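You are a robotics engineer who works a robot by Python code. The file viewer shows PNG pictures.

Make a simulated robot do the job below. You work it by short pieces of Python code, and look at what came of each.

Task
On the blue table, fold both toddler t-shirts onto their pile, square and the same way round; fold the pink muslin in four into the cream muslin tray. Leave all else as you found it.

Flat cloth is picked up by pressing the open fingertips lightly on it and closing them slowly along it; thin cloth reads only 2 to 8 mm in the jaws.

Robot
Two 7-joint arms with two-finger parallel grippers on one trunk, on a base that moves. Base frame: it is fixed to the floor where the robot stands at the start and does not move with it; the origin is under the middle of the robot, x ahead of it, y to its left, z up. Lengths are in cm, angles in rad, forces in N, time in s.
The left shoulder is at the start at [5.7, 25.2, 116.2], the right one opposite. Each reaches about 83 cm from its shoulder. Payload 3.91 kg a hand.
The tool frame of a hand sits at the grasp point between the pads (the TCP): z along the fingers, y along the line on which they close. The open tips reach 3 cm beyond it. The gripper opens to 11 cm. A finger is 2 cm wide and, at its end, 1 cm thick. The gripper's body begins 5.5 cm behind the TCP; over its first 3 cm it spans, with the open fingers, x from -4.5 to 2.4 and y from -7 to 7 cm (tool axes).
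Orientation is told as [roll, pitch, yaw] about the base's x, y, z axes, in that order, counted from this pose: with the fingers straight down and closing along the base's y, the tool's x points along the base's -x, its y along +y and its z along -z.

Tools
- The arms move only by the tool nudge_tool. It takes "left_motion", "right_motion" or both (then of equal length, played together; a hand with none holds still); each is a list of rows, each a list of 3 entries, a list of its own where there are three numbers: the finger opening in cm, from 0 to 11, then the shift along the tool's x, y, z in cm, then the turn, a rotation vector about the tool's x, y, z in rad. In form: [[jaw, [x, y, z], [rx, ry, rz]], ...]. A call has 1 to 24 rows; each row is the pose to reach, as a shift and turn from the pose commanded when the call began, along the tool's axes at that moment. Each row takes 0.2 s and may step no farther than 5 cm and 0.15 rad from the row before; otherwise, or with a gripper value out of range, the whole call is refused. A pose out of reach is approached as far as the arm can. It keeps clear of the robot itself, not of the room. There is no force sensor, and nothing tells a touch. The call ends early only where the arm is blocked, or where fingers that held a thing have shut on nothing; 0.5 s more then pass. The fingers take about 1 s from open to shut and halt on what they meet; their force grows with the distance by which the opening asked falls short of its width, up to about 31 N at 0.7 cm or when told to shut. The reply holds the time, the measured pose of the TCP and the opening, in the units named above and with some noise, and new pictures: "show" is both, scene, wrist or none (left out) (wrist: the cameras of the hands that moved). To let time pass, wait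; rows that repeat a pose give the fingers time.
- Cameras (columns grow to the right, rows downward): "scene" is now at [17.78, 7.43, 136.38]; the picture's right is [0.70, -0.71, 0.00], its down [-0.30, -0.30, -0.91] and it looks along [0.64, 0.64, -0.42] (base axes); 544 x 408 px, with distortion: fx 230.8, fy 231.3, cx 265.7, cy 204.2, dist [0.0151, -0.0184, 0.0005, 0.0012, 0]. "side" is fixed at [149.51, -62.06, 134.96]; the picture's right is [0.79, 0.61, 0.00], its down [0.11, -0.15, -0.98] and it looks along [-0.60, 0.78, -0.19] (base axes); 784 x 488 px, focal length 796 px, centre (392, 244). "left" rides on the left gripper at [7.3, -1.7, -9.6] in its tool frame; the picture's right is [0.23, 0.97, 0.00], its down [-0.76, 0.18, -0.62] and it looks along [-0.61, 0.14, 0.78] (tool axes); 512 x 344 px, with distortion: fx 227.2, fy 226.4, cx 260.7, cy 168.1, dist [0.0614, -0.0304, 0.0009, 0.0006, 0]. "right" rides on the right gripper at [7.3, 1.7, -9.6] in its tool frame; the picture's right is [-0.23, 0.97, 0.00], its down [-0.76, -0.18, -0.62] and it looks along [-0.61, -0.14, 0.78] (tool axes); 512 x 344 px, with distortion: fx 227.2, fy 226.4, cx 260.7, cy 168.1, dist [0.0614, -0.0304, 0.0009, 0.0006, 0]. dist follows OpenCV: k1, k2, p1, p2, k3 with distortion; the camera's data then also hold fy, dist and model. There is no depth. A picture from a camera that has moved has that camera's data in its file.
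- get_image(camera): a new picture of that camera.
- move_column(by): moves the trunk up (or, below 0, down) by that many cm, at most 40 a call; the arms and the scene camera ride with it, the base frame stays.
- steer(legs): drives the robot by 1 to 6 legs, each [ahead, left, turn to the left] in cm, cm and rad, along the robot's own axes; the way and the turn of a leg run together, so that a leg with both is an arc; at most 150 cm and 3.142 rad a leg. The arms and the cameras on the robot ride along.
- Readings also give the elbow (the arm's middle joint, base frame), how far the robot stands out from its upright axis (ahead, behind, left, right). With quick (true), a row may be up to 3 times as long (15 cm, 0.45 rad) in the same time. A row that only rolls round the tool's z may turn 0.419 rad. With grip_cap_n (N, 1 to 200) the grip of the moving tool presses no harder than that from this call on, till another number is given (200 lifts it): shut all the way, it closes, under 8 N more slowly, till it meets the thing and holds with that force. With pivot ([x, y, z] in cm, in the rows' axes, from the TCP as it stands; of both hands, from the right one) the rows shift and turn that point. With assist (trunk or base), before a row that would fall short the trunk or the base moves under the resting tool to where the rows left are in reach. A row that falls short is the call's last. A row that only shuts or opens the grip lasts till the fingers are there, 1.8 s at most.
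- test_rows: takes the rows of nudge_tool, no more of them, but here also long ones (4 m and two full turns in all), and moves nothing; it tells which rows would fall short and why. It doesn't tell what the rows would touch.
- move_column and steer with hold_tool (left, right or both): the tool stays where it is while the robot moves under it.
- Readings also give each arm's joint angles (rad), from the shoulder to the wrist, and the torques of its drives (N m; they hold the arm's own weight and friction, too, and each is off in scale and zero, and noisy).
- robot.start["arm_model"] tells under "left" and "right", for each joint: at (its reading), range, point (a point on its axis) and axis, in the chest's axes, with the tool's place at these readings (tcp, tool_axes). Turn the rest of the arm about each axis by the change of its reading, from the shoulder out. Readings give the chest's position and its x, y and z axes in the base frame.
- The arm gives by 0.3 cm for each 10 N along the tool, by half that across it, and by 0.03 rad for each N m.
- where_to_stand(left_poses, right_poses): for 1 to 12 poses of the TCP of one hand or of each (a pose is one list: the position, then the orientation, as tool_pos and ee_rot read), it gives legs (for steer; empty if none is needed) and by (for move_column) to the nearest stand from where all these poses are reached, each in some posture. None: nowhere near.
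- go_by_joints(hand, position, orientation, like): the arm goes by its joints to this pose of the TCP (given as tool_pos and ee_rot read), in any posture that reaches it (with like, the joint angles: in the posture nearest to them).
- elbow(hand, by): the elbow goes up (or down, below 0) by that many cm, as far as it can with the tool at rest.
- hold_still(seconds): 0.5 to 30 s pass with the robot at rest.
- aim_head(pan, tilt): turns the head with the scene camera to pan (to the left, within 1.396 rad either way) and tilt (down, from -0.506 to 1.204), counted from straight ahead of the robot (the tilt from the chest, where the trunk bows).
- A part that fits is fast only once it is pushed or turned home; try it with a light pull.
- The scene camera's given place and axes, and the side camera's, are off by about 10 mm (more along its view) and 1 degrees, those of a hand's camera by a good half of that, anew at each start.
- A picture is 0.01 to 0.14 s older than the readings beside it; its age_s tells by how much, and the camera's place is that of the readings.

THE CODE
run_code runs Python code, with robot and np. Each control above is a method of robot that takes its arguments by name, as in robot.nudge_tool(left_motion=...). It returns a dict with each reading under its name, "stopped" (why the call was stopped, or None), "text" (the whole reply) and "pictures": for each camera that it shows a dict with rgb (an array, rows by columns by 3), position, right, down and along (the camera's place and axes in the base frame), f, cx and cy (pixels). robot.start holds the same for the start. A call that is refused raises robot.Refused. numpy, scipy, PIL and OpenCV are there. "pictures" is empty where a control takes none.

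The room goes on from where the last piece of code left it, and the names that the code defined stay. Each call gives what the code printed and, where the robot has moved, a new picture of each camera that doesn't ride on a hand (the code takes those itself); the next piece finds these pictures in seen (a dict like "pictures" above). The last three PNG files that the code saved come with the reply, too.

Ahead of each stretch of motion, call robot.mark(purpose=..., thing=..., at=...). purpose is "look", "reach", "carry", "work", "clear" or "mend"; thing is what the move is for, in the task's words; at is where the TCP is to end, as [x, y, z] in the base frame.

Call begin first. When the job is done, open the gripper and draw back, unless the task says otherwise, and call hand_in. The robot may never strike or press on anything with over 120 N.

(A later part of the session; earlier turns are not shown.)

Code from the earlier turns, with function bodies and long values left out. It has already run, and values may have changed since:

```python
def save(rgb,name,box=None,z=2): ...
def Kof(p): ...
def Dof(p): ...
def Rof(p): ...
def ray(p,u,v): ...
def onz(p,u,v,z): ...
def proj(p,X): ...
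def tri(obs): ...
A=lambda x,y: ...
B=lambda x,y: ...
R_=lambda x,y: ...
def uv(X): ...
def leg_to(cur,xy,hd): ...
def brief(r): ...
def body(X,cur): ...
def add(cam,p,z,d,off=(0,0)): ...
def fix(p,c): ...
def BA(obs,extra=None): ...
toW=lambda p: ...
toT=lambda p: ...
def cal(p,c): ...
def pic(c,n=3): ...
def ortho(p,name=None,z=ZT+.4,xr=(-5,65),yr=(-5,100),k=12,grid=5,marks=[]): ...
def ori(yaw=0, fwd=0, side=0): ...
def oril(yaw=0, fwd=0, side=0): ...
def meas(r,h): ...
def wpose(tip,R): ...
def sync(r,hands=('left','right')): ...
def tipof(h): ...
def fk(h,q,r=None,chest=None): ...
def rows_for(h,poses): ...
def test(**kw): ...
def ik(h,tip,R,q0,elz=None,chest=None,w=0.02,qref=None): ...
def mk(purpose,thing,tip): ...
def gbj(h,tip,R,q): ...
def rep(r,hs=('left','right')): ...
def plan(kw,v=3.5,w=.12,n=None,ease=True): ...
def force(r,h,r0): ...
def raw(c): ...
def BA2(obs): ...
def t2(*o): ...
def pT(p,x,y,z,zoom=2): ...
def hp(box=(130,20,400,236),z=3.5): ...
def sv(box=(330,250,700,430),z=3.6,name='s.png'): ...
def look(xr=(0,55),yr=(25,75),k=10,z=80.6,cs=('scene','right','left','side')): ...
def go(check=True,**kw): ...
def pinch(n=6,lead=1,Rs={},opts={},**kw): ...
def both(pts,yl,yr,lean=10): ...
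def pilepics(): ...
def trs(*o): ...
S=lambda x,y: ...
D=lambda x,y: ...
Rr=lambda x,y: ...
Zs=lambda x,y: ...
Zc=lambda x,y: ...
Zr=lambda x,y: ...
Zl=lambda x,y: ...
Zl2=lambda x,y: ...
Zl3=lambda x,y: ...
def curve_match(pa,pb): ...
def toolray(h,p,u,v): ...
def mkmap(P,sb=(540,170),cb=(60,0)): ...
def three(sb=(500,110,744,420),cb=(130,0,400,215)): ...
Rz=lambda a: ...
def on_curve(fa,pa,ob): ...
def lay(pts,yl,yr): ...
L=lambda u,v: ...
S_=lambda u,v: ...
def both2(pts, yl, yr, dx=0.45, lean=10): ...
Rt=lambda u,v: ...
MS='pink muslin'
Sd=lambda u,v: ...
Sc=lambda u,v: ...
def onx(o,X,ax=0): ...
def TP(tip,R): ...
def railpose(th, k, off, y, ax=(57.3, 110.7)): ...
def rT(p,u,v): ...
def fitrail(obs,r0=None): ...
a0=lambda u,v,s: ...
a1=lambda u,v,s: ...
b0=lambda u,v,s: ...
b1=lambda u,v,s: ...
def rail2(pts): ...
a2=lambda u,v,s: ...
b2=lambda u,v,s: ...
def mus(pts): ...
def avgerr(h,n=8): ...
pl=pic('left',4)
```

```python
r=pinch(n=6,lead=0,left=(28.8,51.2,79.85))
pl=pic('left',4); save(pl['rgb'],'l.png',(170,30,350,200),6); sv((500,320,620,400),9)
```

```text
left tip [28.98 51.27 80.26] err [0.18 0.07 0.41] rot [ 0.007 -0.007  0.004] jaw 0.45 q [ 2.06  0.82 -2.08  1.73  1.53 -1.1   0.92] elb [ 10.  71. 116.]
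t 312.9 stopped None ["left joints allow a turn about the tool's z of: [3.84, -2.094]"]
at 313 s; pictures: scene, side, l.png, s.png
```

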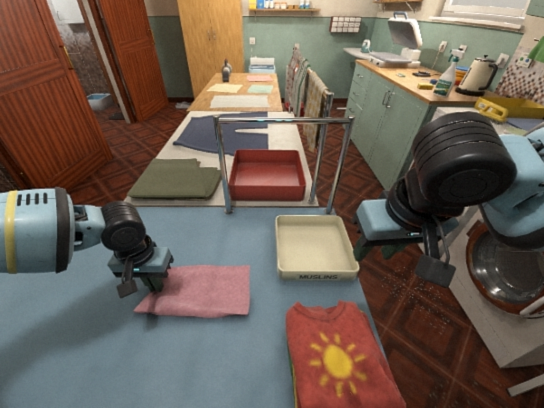

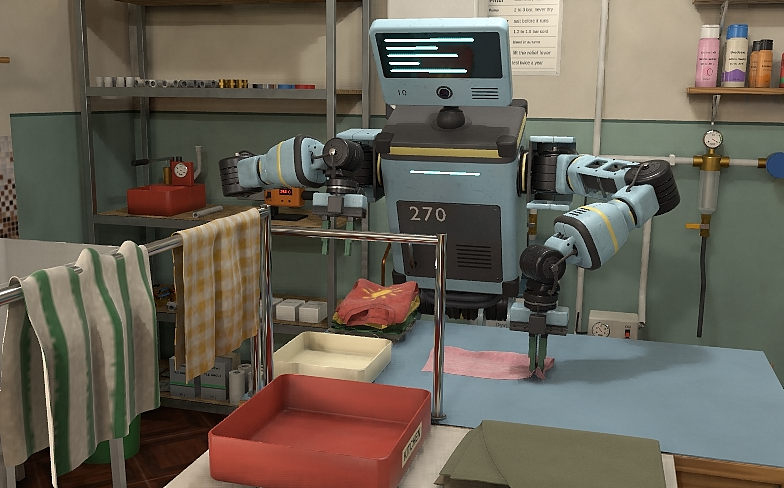

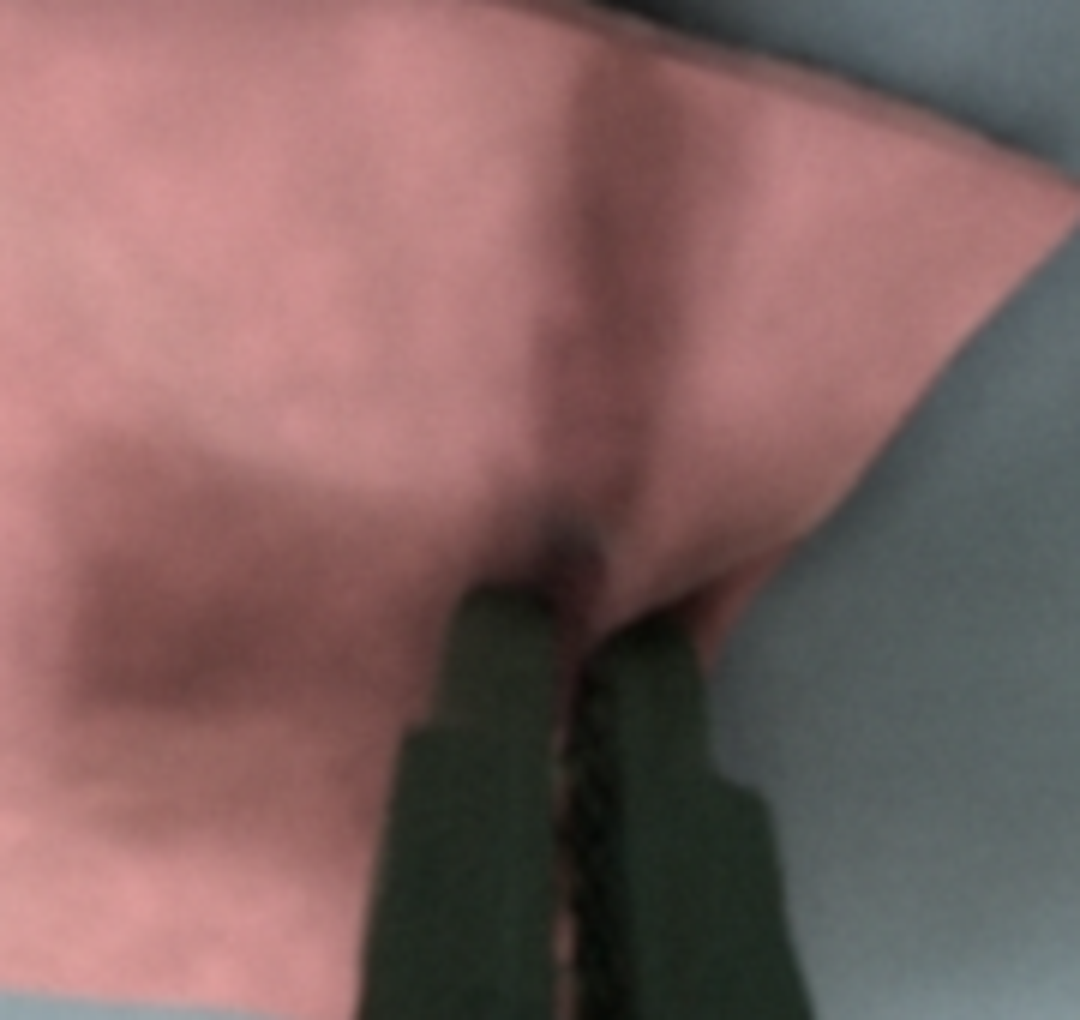

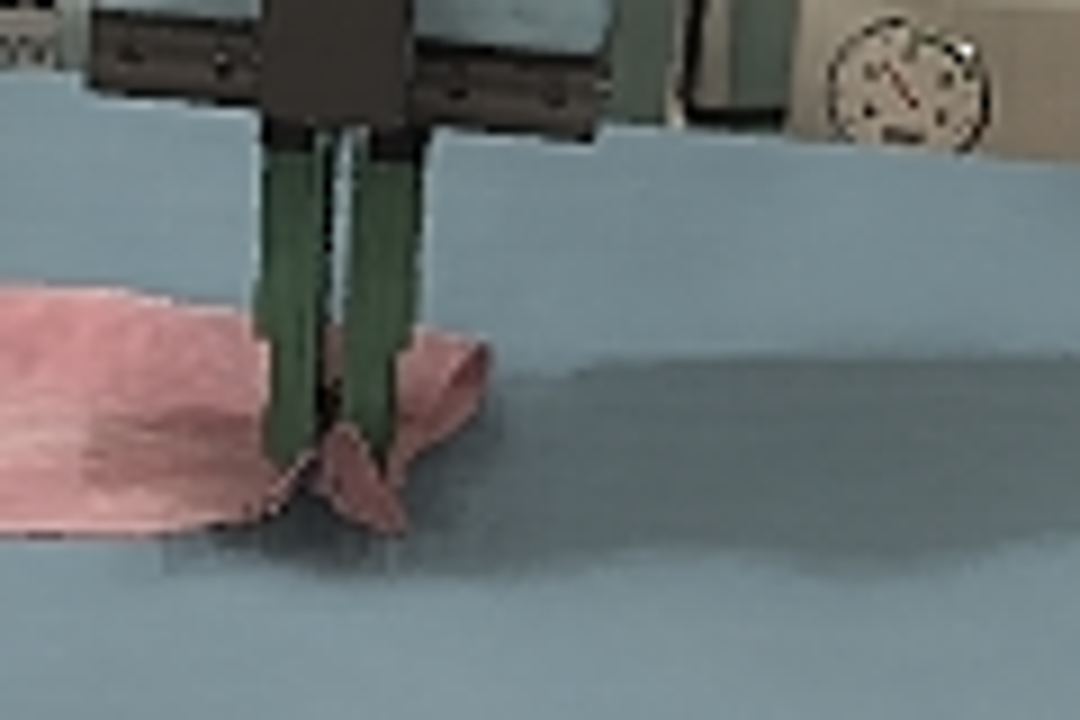

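```python
mk('work',MS,(28.8,32.5,82.2))
Lp=[((28.8,50.6,83.2),ori(0,0,2),0),((28.8,47.2,87.2),ori(0,0,8),0),((28.8,41.6,88.5),ori(0,0,16),0),((28.8,36.2,86.5),ori(0,0,24),0),((28.8,33.6,83.8),ori(0,0,30),0)]
r=go(left=Lp,n=[3,3,3,3,2])
sv((400,290,560,400),7); look((12,44),(18,52),19,80.6)
```

```text
left tip [28.77 33.61 83.82] err [-0.03  0.01  0.02] rot [ 0.001 -0.003 -0.   ] jaw 0.2 q [ 2.06  0.06 -2.09  1.4   1.59 -1.59  1.32] elb [ 18.  48. 117.]
t 316.2 stopped None ["left joints allow a turn about the tool's z of: [4.189, -1.745]"]
at 316 s; pictures: scene, side, s.png, t.png
```

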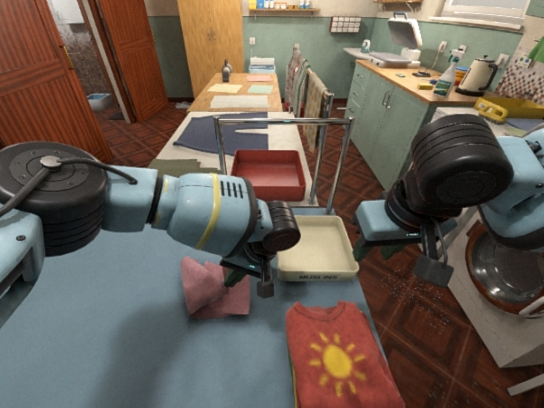

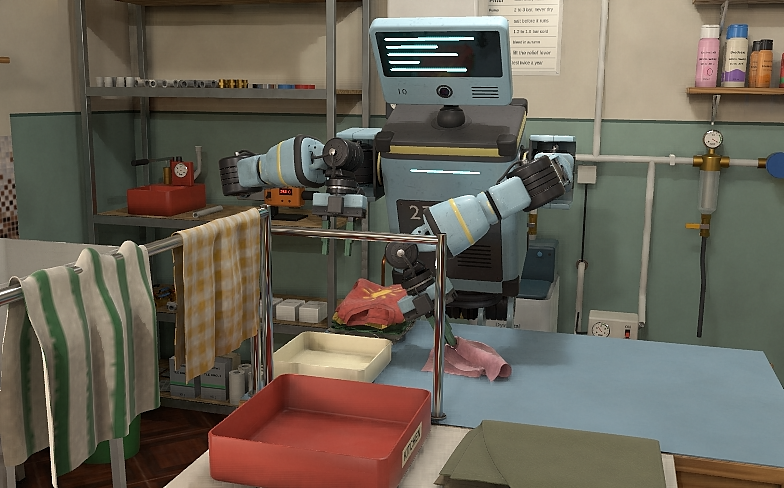

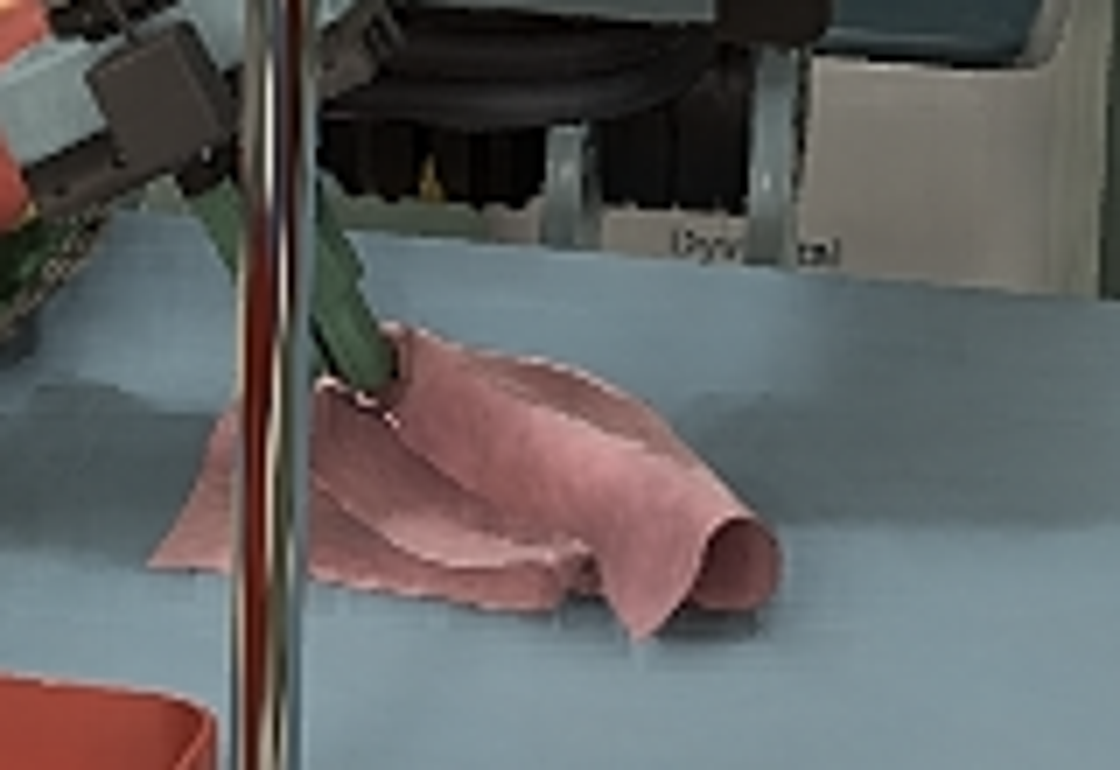

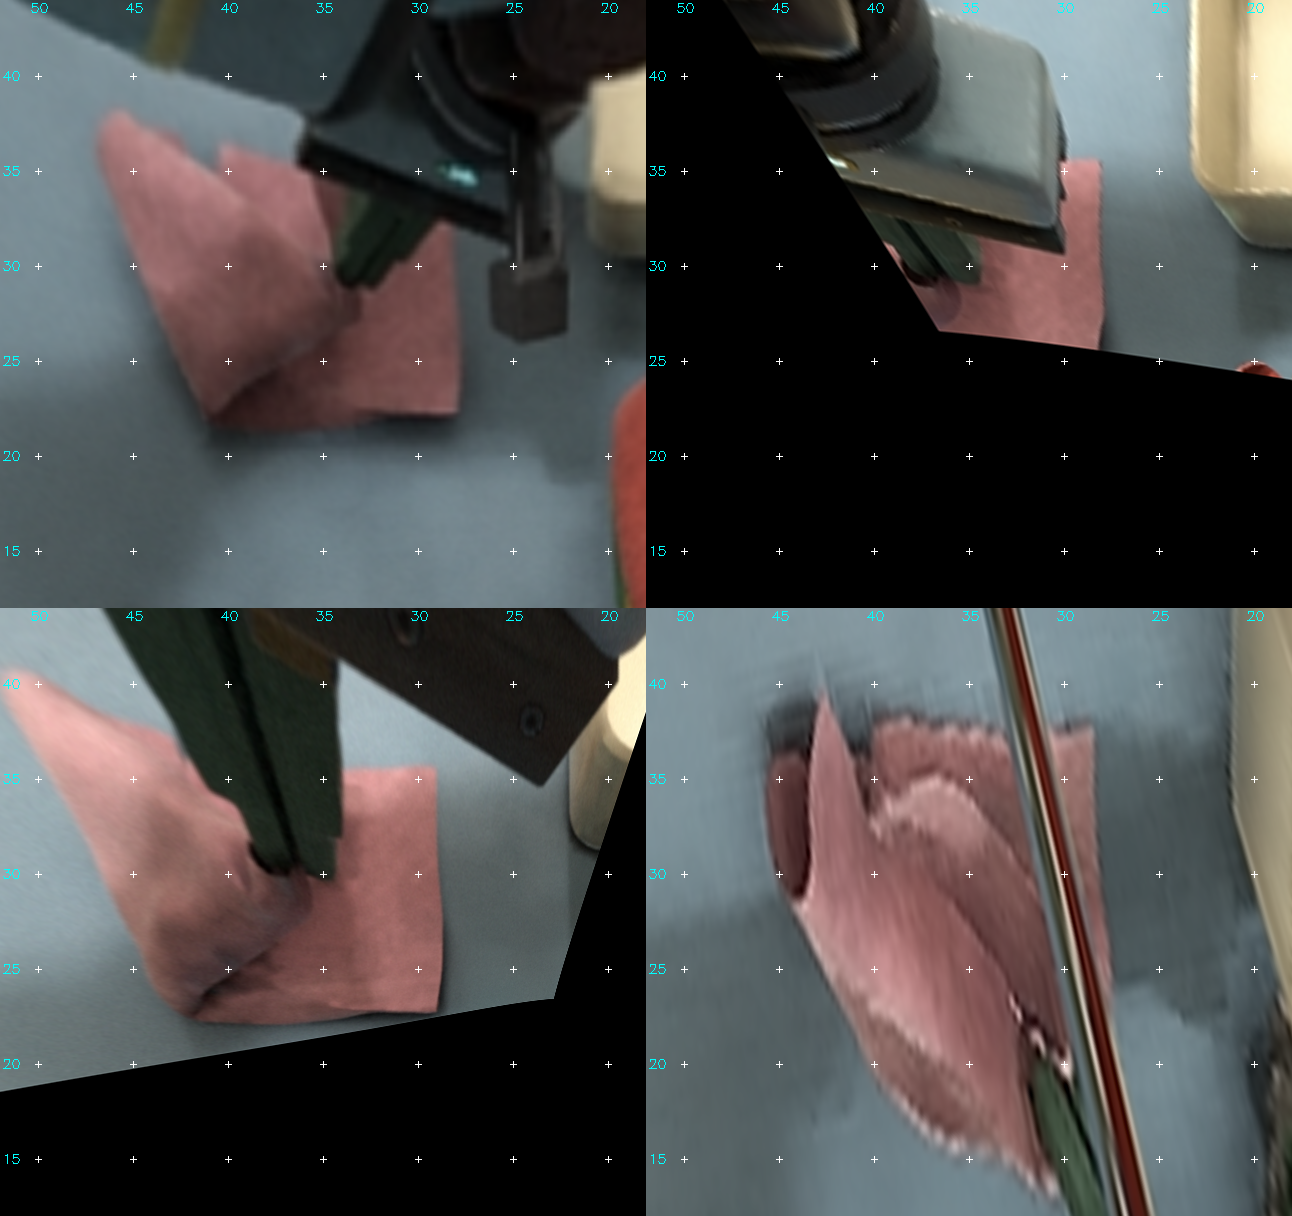

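```python
mk('mend',MS,(28.6,51.3,81))
Lp=[((28.8,36.2,86.8),ori(0,0,24),0),((28.8,41.6,89.3),ori(0,0,14),0),((28.6,47.5,87.6),ori(0,0,2),0),((28.5,50.2,84.6),ori(0,0,-6),0)]
r=go(left=Lp,n=[2,3,3,3])
sv((400,290,590,400),6); look((12,44),(22,60),17,80.6)
```

```text
left tip [28.54 50.24 84.58] err [ 0.04  0.04 -0.02] rot [0.002 0.    0.002] jaw 0.2 q [ 2.09  0.89 -2.    1.78  1.63 -1.13  0.86] elb [  8.  73. 117.]
t 318.7 stopped None ["left joints allow a turn about the tool's z of: [3.84, -2.094]"]
at 319 s; pictures: scene, side, s.png, t.png
```

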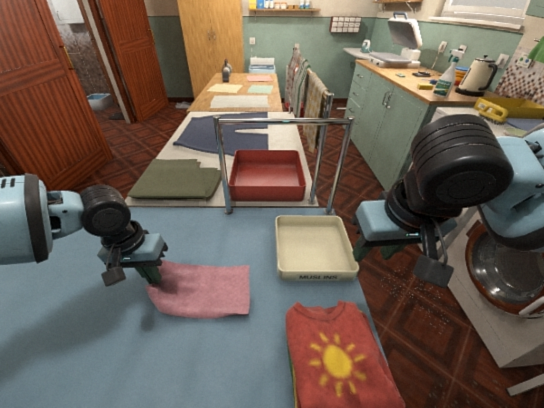

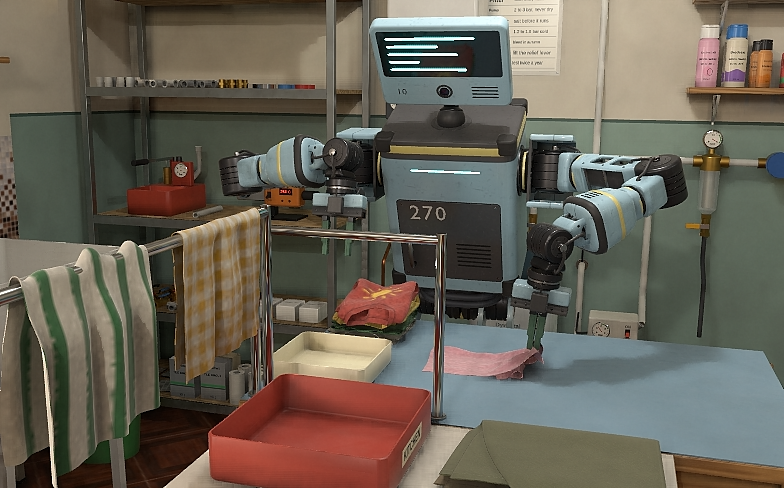

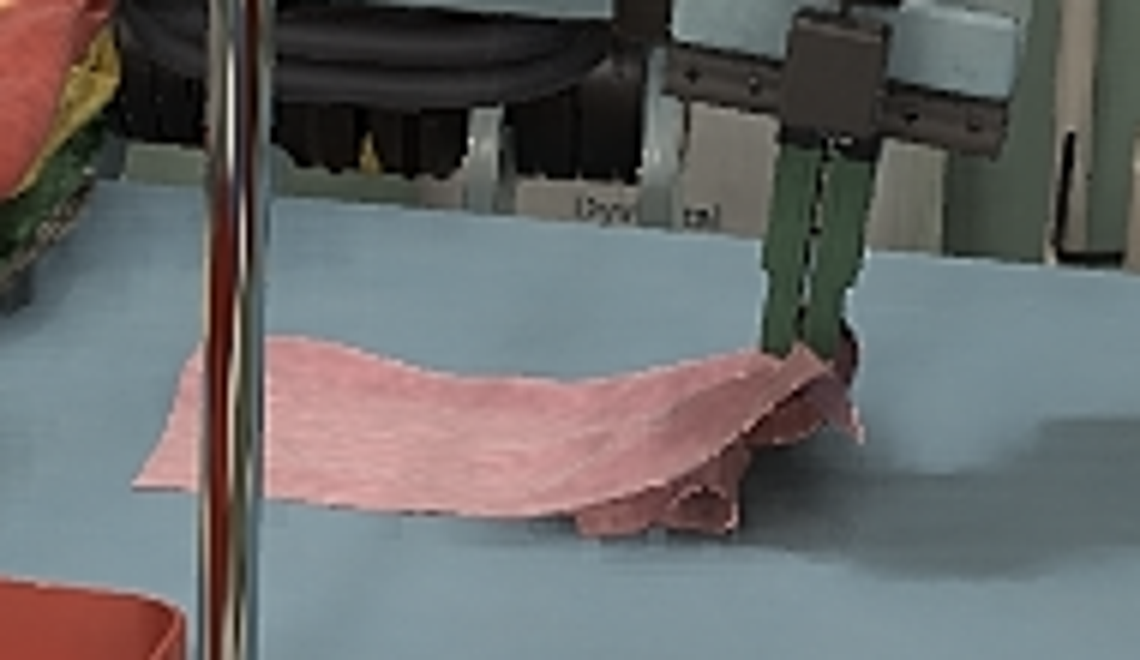

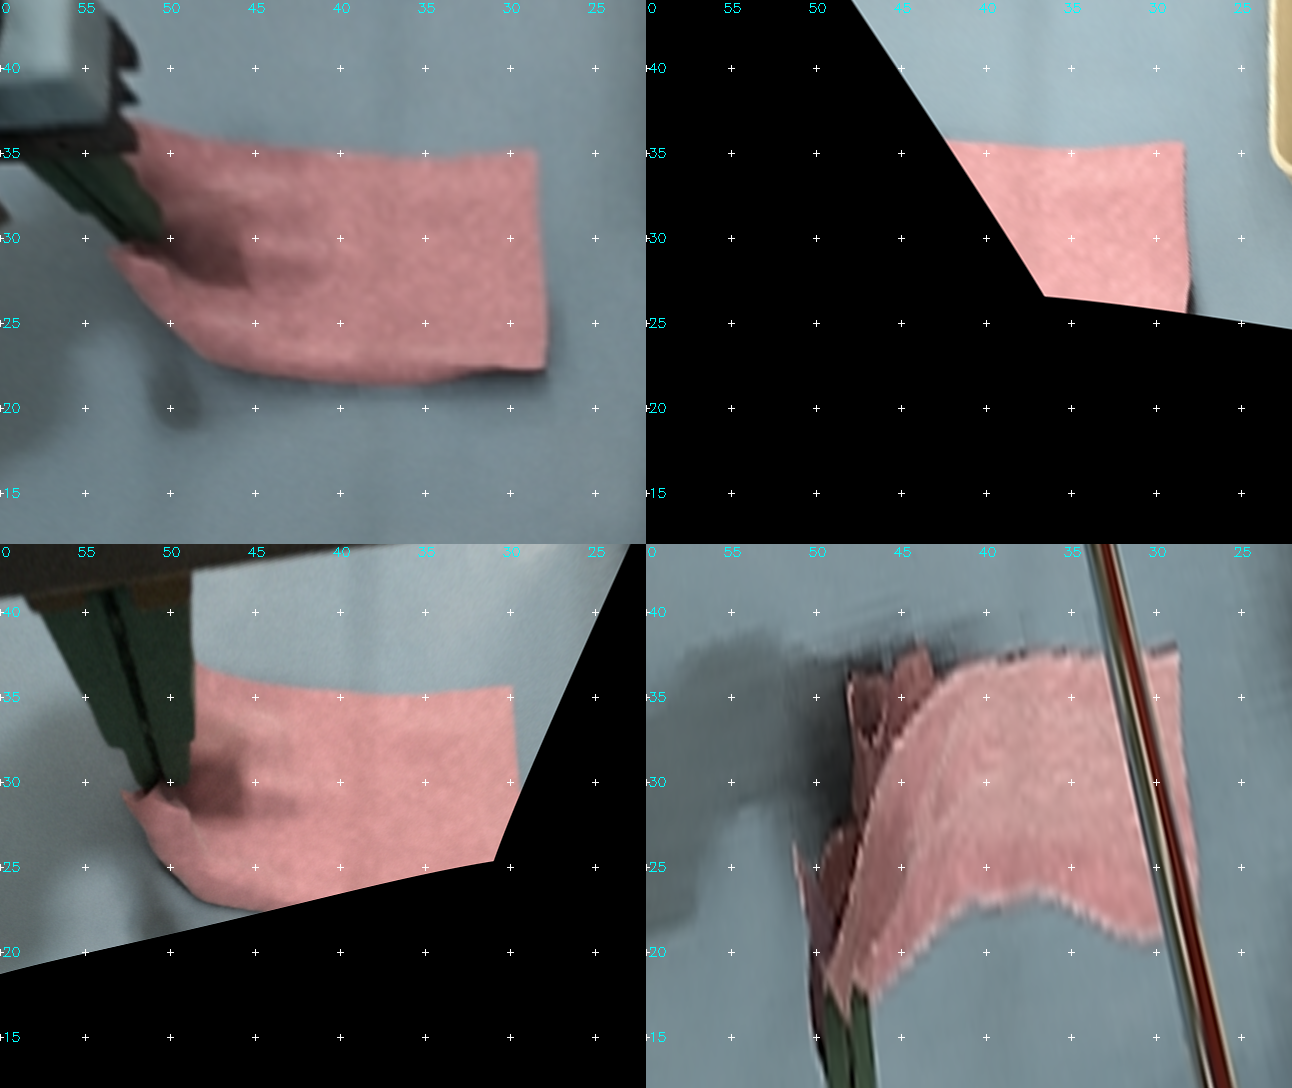

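```python
mk('mend',MS,(33,52.5,86))
Lp=[((28.5,51.2,81.2),ori(0,0,-2),0),((28.5,52.7,80.9),ori(0),3.4),((28.8,53.4,85.5),ori(-10),3.2),((32.5,53.0,86.5),oril(-90,0,6),3.0)]
Rp=[((25,12,99),oril(18,11),3.6),((26.5,18,97),oril(36,8),3.4),((29,25,93),oril(58,5,-3),3.2),((33,30.8,86.5),oril(90,0,-6),3.0)]
r=go(left=Lp,right=Rp,n=[3,3,3,7])
sv((400,290,590,400),6); look((12,44),(22,60),17,80.4)
```

```text
left tip [32.51 53.01 86.51] err [0.01 0.01 0.01] rot [-0.    -0.    -0.004] jaw 3.08 q [ 2.16  0.87 -2.03  1.73  1.54 -1.15 -0.71] elb [  8.  72. 119.]
right tip [33.03 30.77 86.57] err [ 0.03 -0.03  0.07] rot [-0.003  0.004 -0.002] jaw 3.02 q [ 1.83 -0.06 -1.58  1.16  1.32 -1.48 -0.34] elb [ 17.   3. 111.]
t 323.7 stopped None ["left joints allow a turn about the tool's z of: [2.269, -3.665]", "right joints allow a turn about the tool's z of: [3.665, -2.618]"]
at 324 s; pictures: scene, side, s.png, t.png
```

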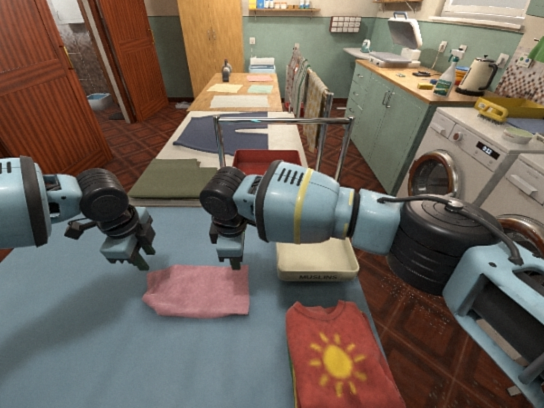

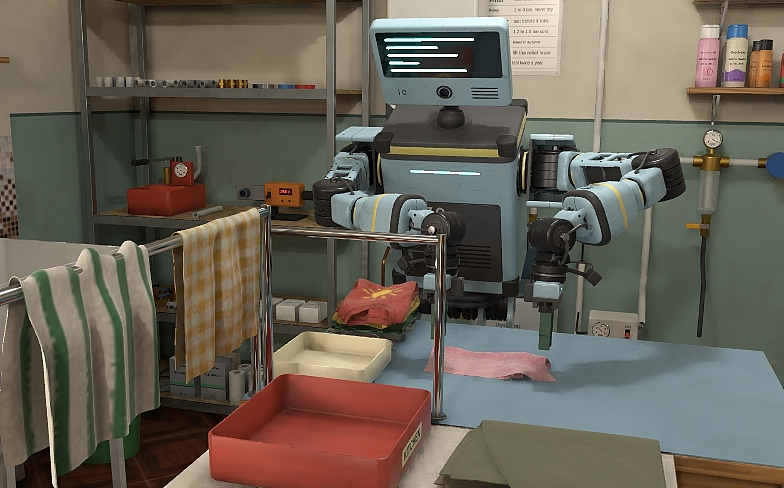

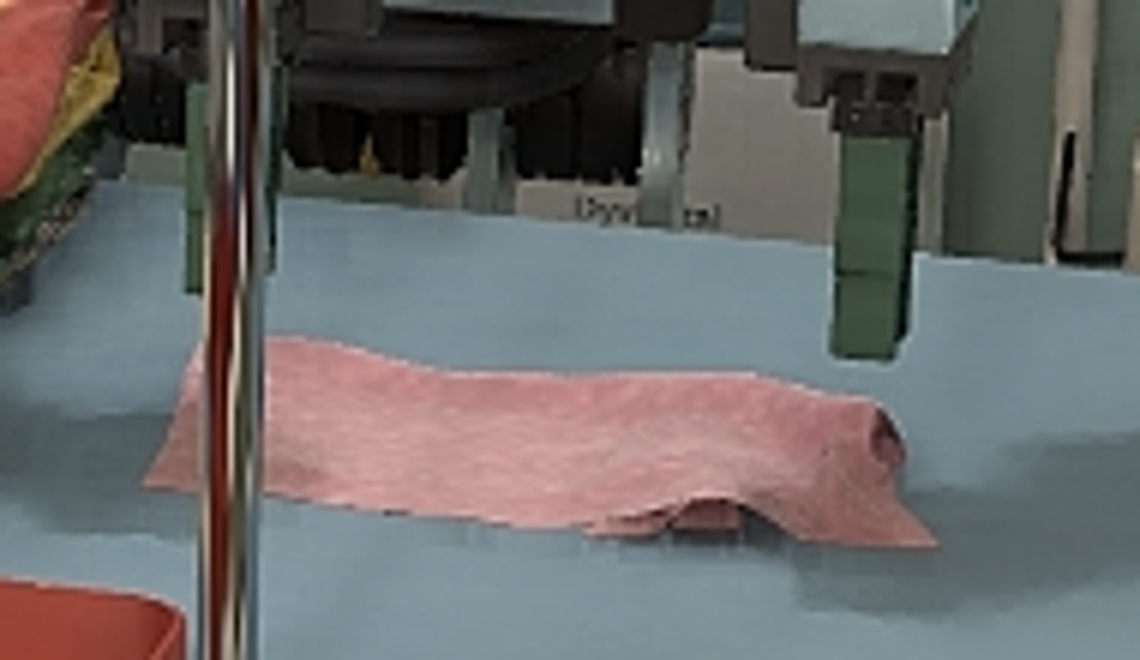

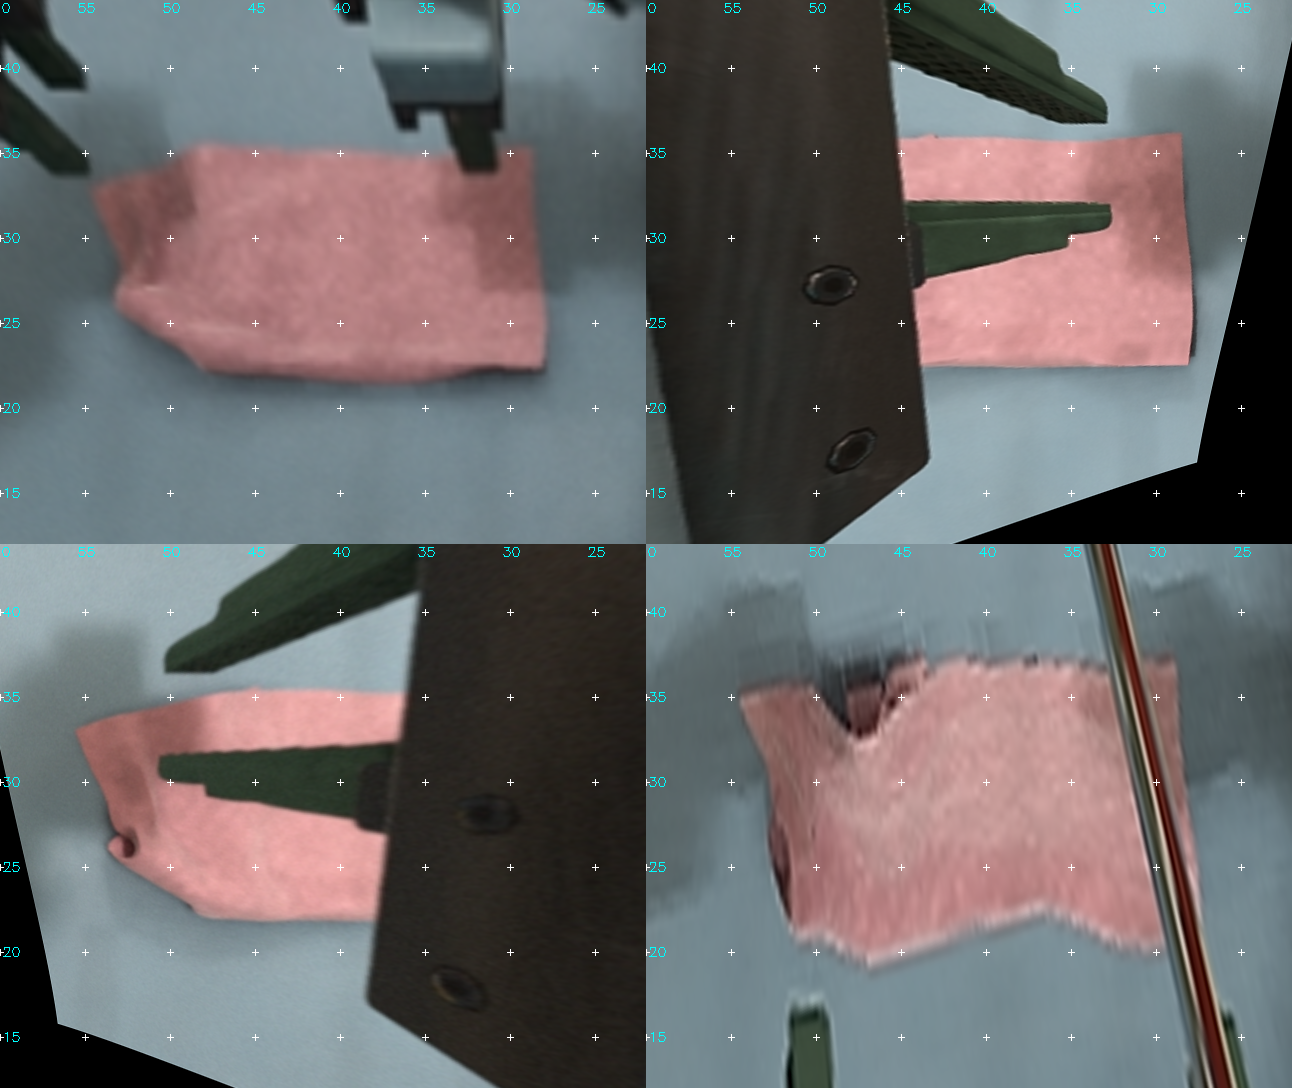

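```python
mk('mend',MS,(31.3,52.3,79.8))
RLc,RRc=oril(-77,0,0),oril(91,0,0)
r=go(left=[((31.4,52.3,82.5),RLc,3.1),((31.35,52.25,79.8),RLc,3.1)],right=[((33.2,30.9,82.5),RRc,3.1),((33.25,30.9,79.9),RRc,3.1)],n=[3,3])
hp()
```

```text
left tip [31.45 52.21 80.24] err [ 0.1  -0.04  0.44] rot [ 0.002 -0.001  0.   ] jaw 3.05 q [ 2.02  0.78 -2.05  1.6   1.58 -1.12 -0.53] elb [ 10.  70. 116.]
right tip [33.21 30.94 80.22] err [-0.04  0.04  0.32] rot [-0.002 -0.005  0.   ] jaw 3.02 q [ 1.72 -0.14 -1.59  0.92  1.33 -1.42 -0.52] elb [ 16.   6. 107.]
t 325.2 stopped None ["left joints allow a turn about the tool's z of: [2.443, -3.491]", "right joints allow a turn about the tool's z of: [3.491, -2.443]"]
at 325 s; pictures: scene, side, h.png
```

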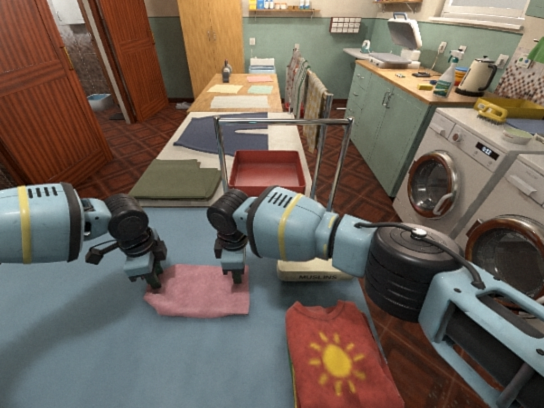

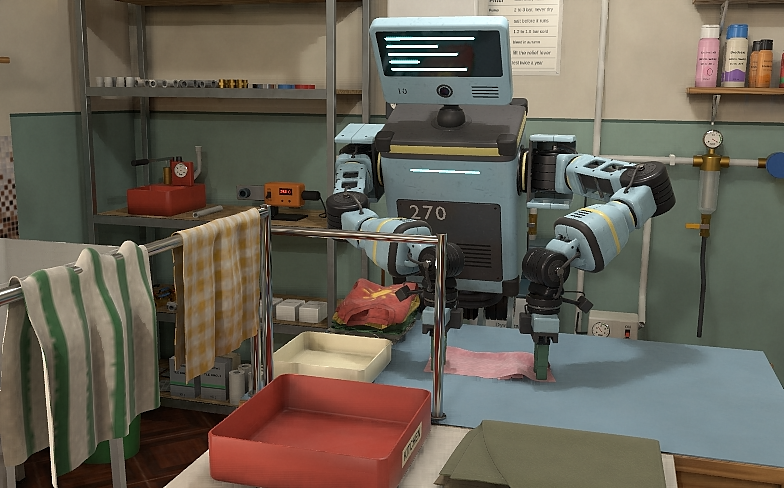

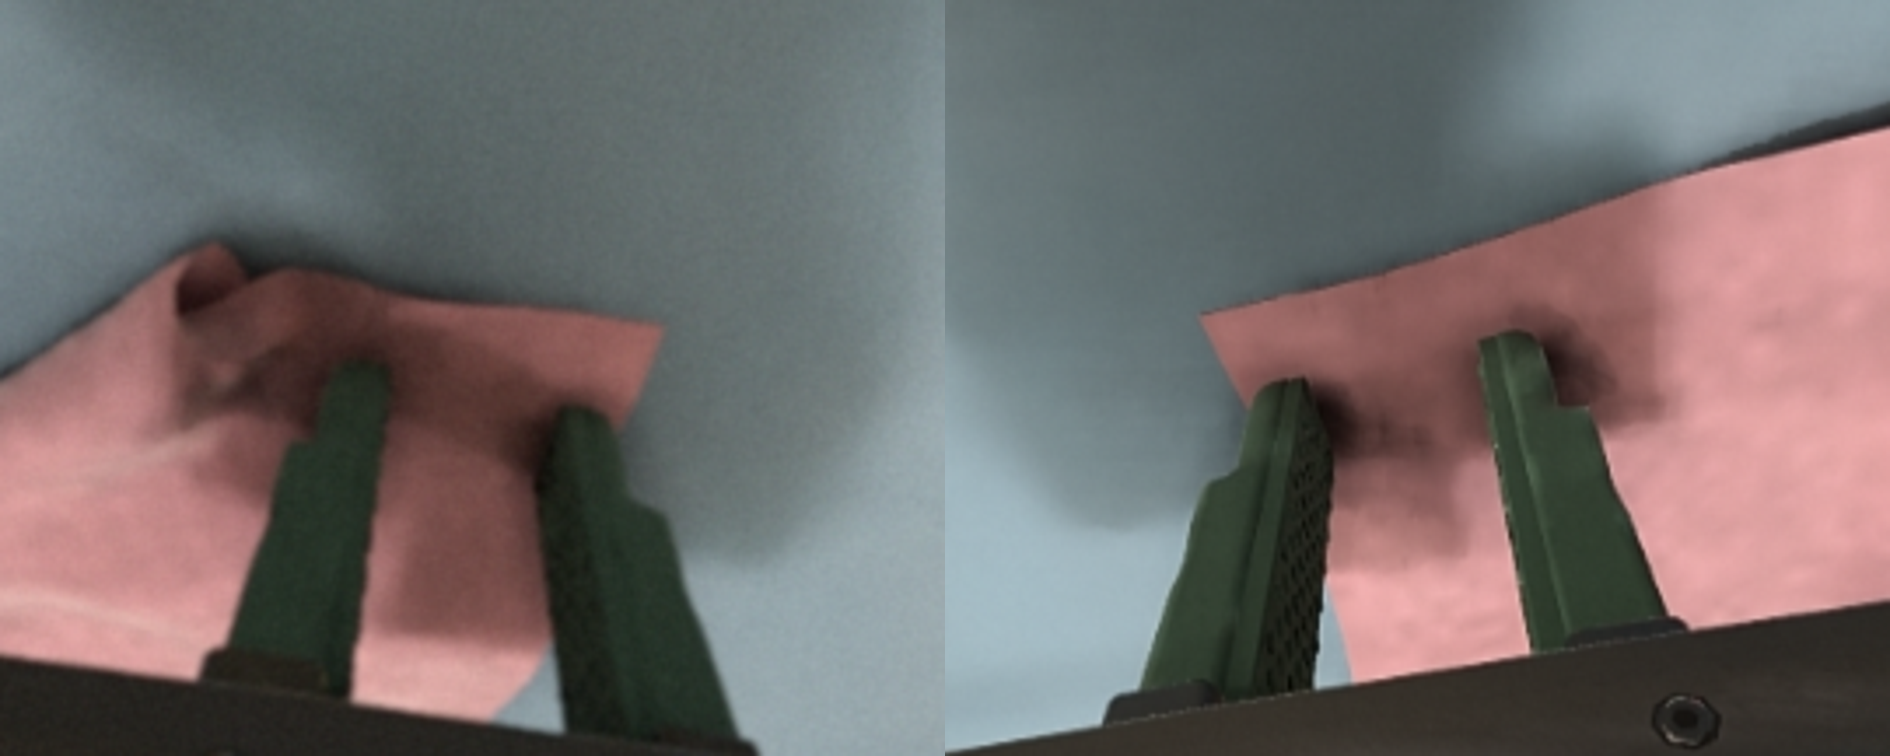

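```python
r=pinch(n=7,left=(31.35,52.25,79.85),right=(33.25,30.9,79.9))
hp()
```

```text
left tip [31.47 52.16 80.23] err [ 0.12 -0.09  0.38] rot [ 0.001 -0.003  0.   ] jaw 0.34 q [ 2.02  0.78 -2.05  1.61  1.57 -1.11 -0.52] elb [ 10.  70. 116.]
right tip [33.23 30.92 80.23] err [-0.02  0.02  0.33] rot [ 0.003 -0.007  0.005] jaw 0.48 q [ 1.72 -0.13 -1.58  0.92  1.33 -1.42 -0.52] elb [ 16.   6. 107.]
t 332.2 stopped None ["left joints allow a turn about the tool's z of: [2.443, -3.491]", "right joints allow a turn about the tool's z of: [3.491, -2.443]"]
at 332 s; pictures: scene, side, h.png
```

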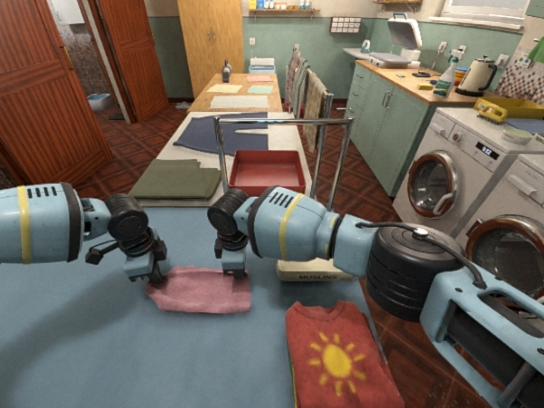

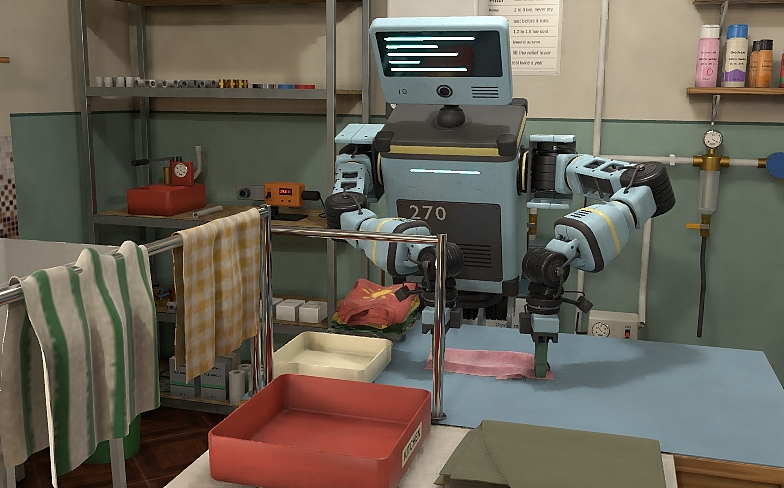

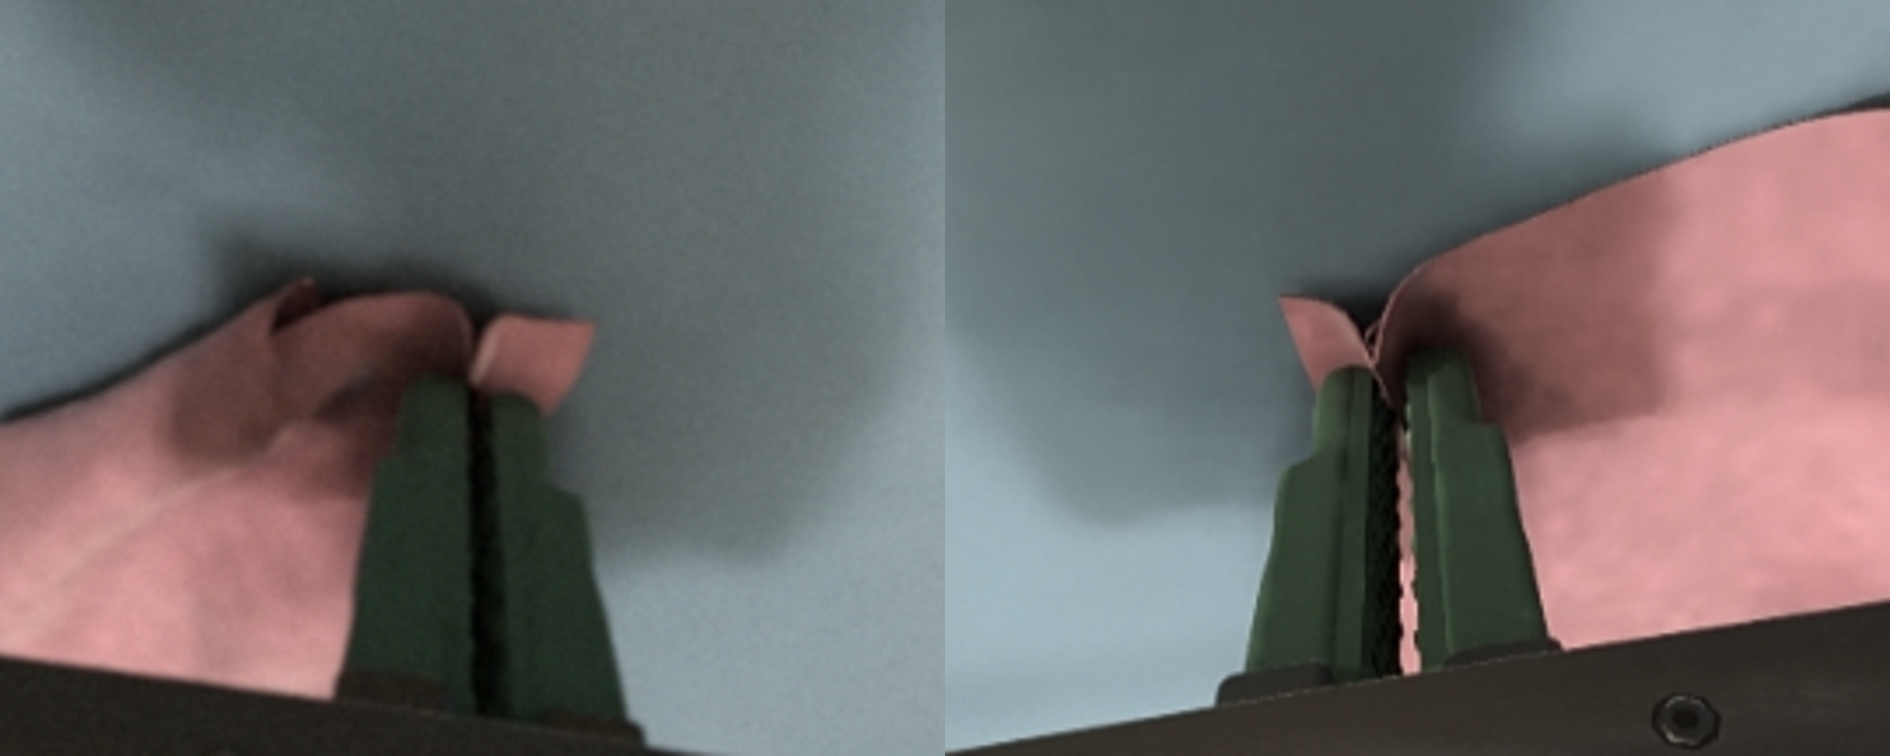

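```python
sv((410,325,570,400),8); look((18,42),(24,60),18,80.4)
pc=pic('scene',6); save(pc['rgb'],'c.png',(135,250,260,325),10)
```

```text
at 332 s; pictures: s.png, t.png, c.png
```

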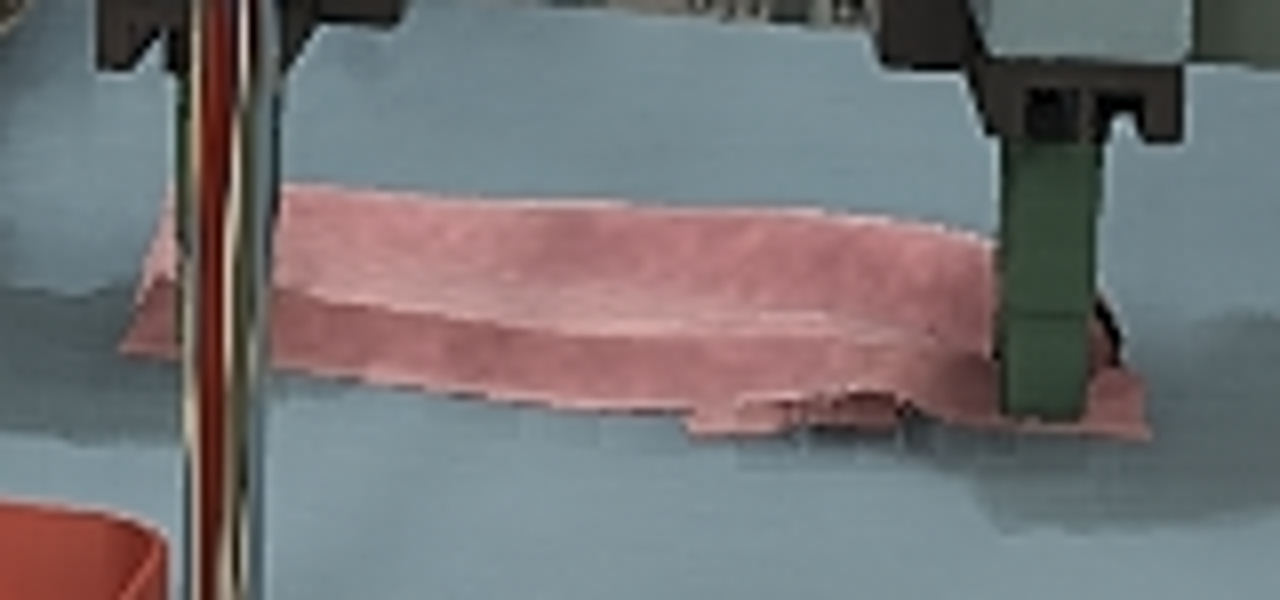

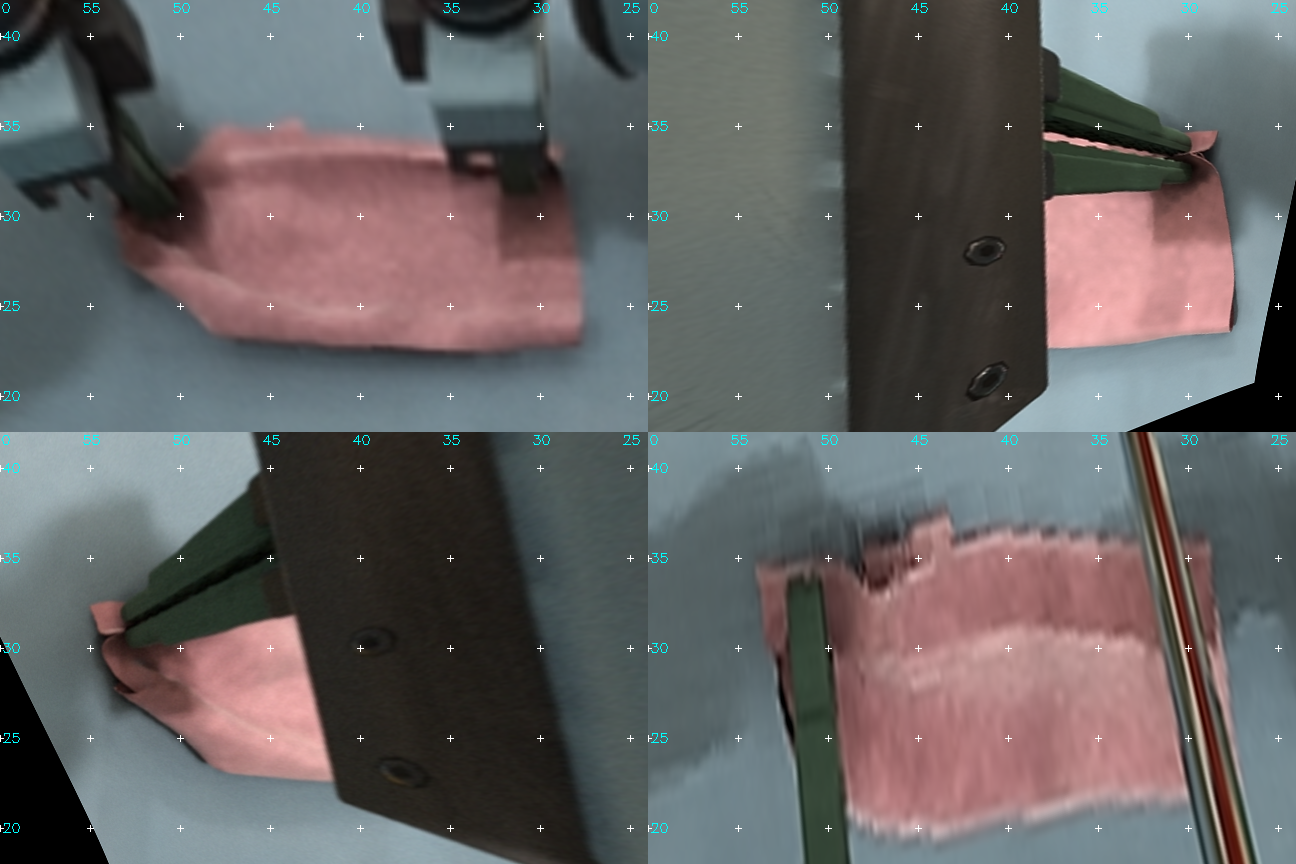

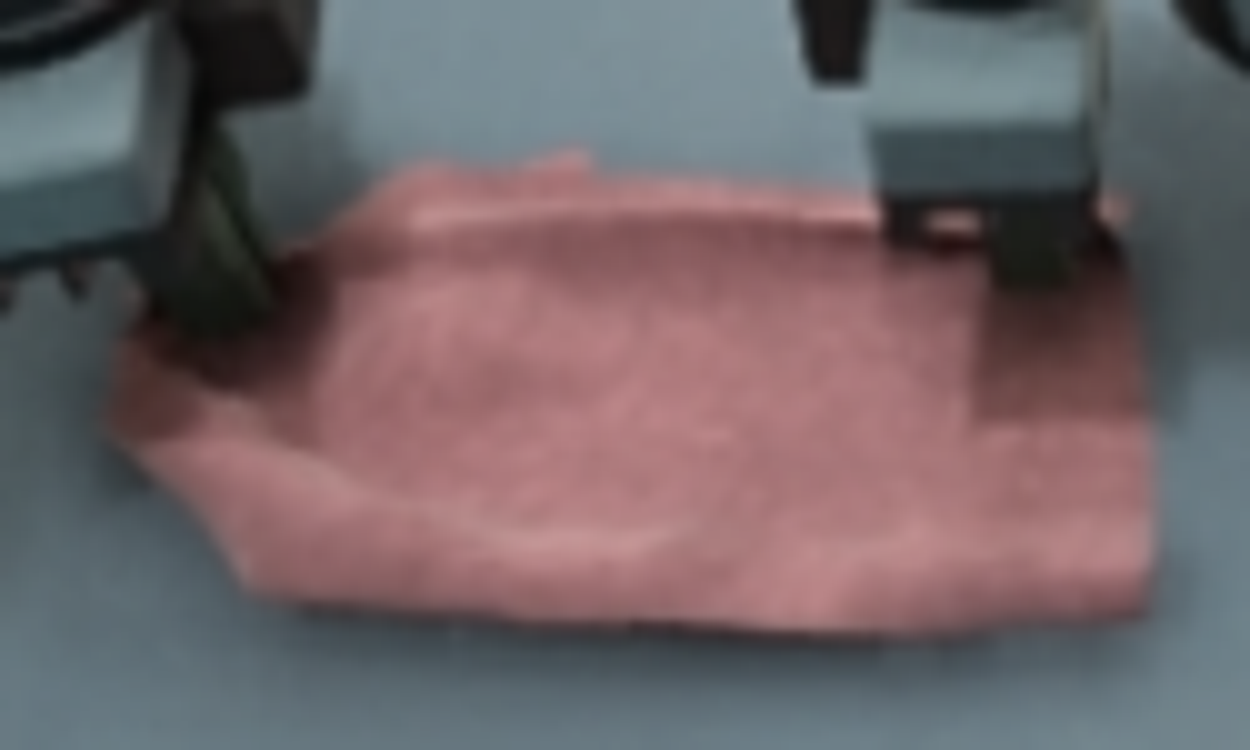

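```python
mk('mend',MS,(34.2,31.6,86))
Lp=[((31.35,52.25,80.2),RLc,3.1),((31.6,52.0,85.5),oril(-85,0),3.4),((36,47,88.5),oril(-130,4),4),((37.5,39.5,88.5),oril(-168,7),4.4),((34.6,32.0,86.0),oril(-180,8),4.6)]
Rp=[((33.25,30.9,80.2),RRc,3.1),((32.0,30.7,85.5),oril(85,0),3.4),((24,29.5,88),oril(45,4),4),((22,30.5,87.5),oril(10,7),4.4),((23.6,31.2,86.0),oril(0,8),4.6)]
go(left=Lp,right=Rp,n=[4,3,5,5,3],dry=True)
# the pinch pose itself and the lift, tested from here
Lt=[((34.3,31.6,79.9),oril(-180,8),4.6)]; Rt_=[((24.3,31.0,79.9),oril(0,8),4.6)]
go(left=Lp+Lt,right=Rp+Rt_,dry=True)
```

```text
23 rows: every row is in reach
21 rows: every row is in reach
at 332 s; pictures: scene, side
```

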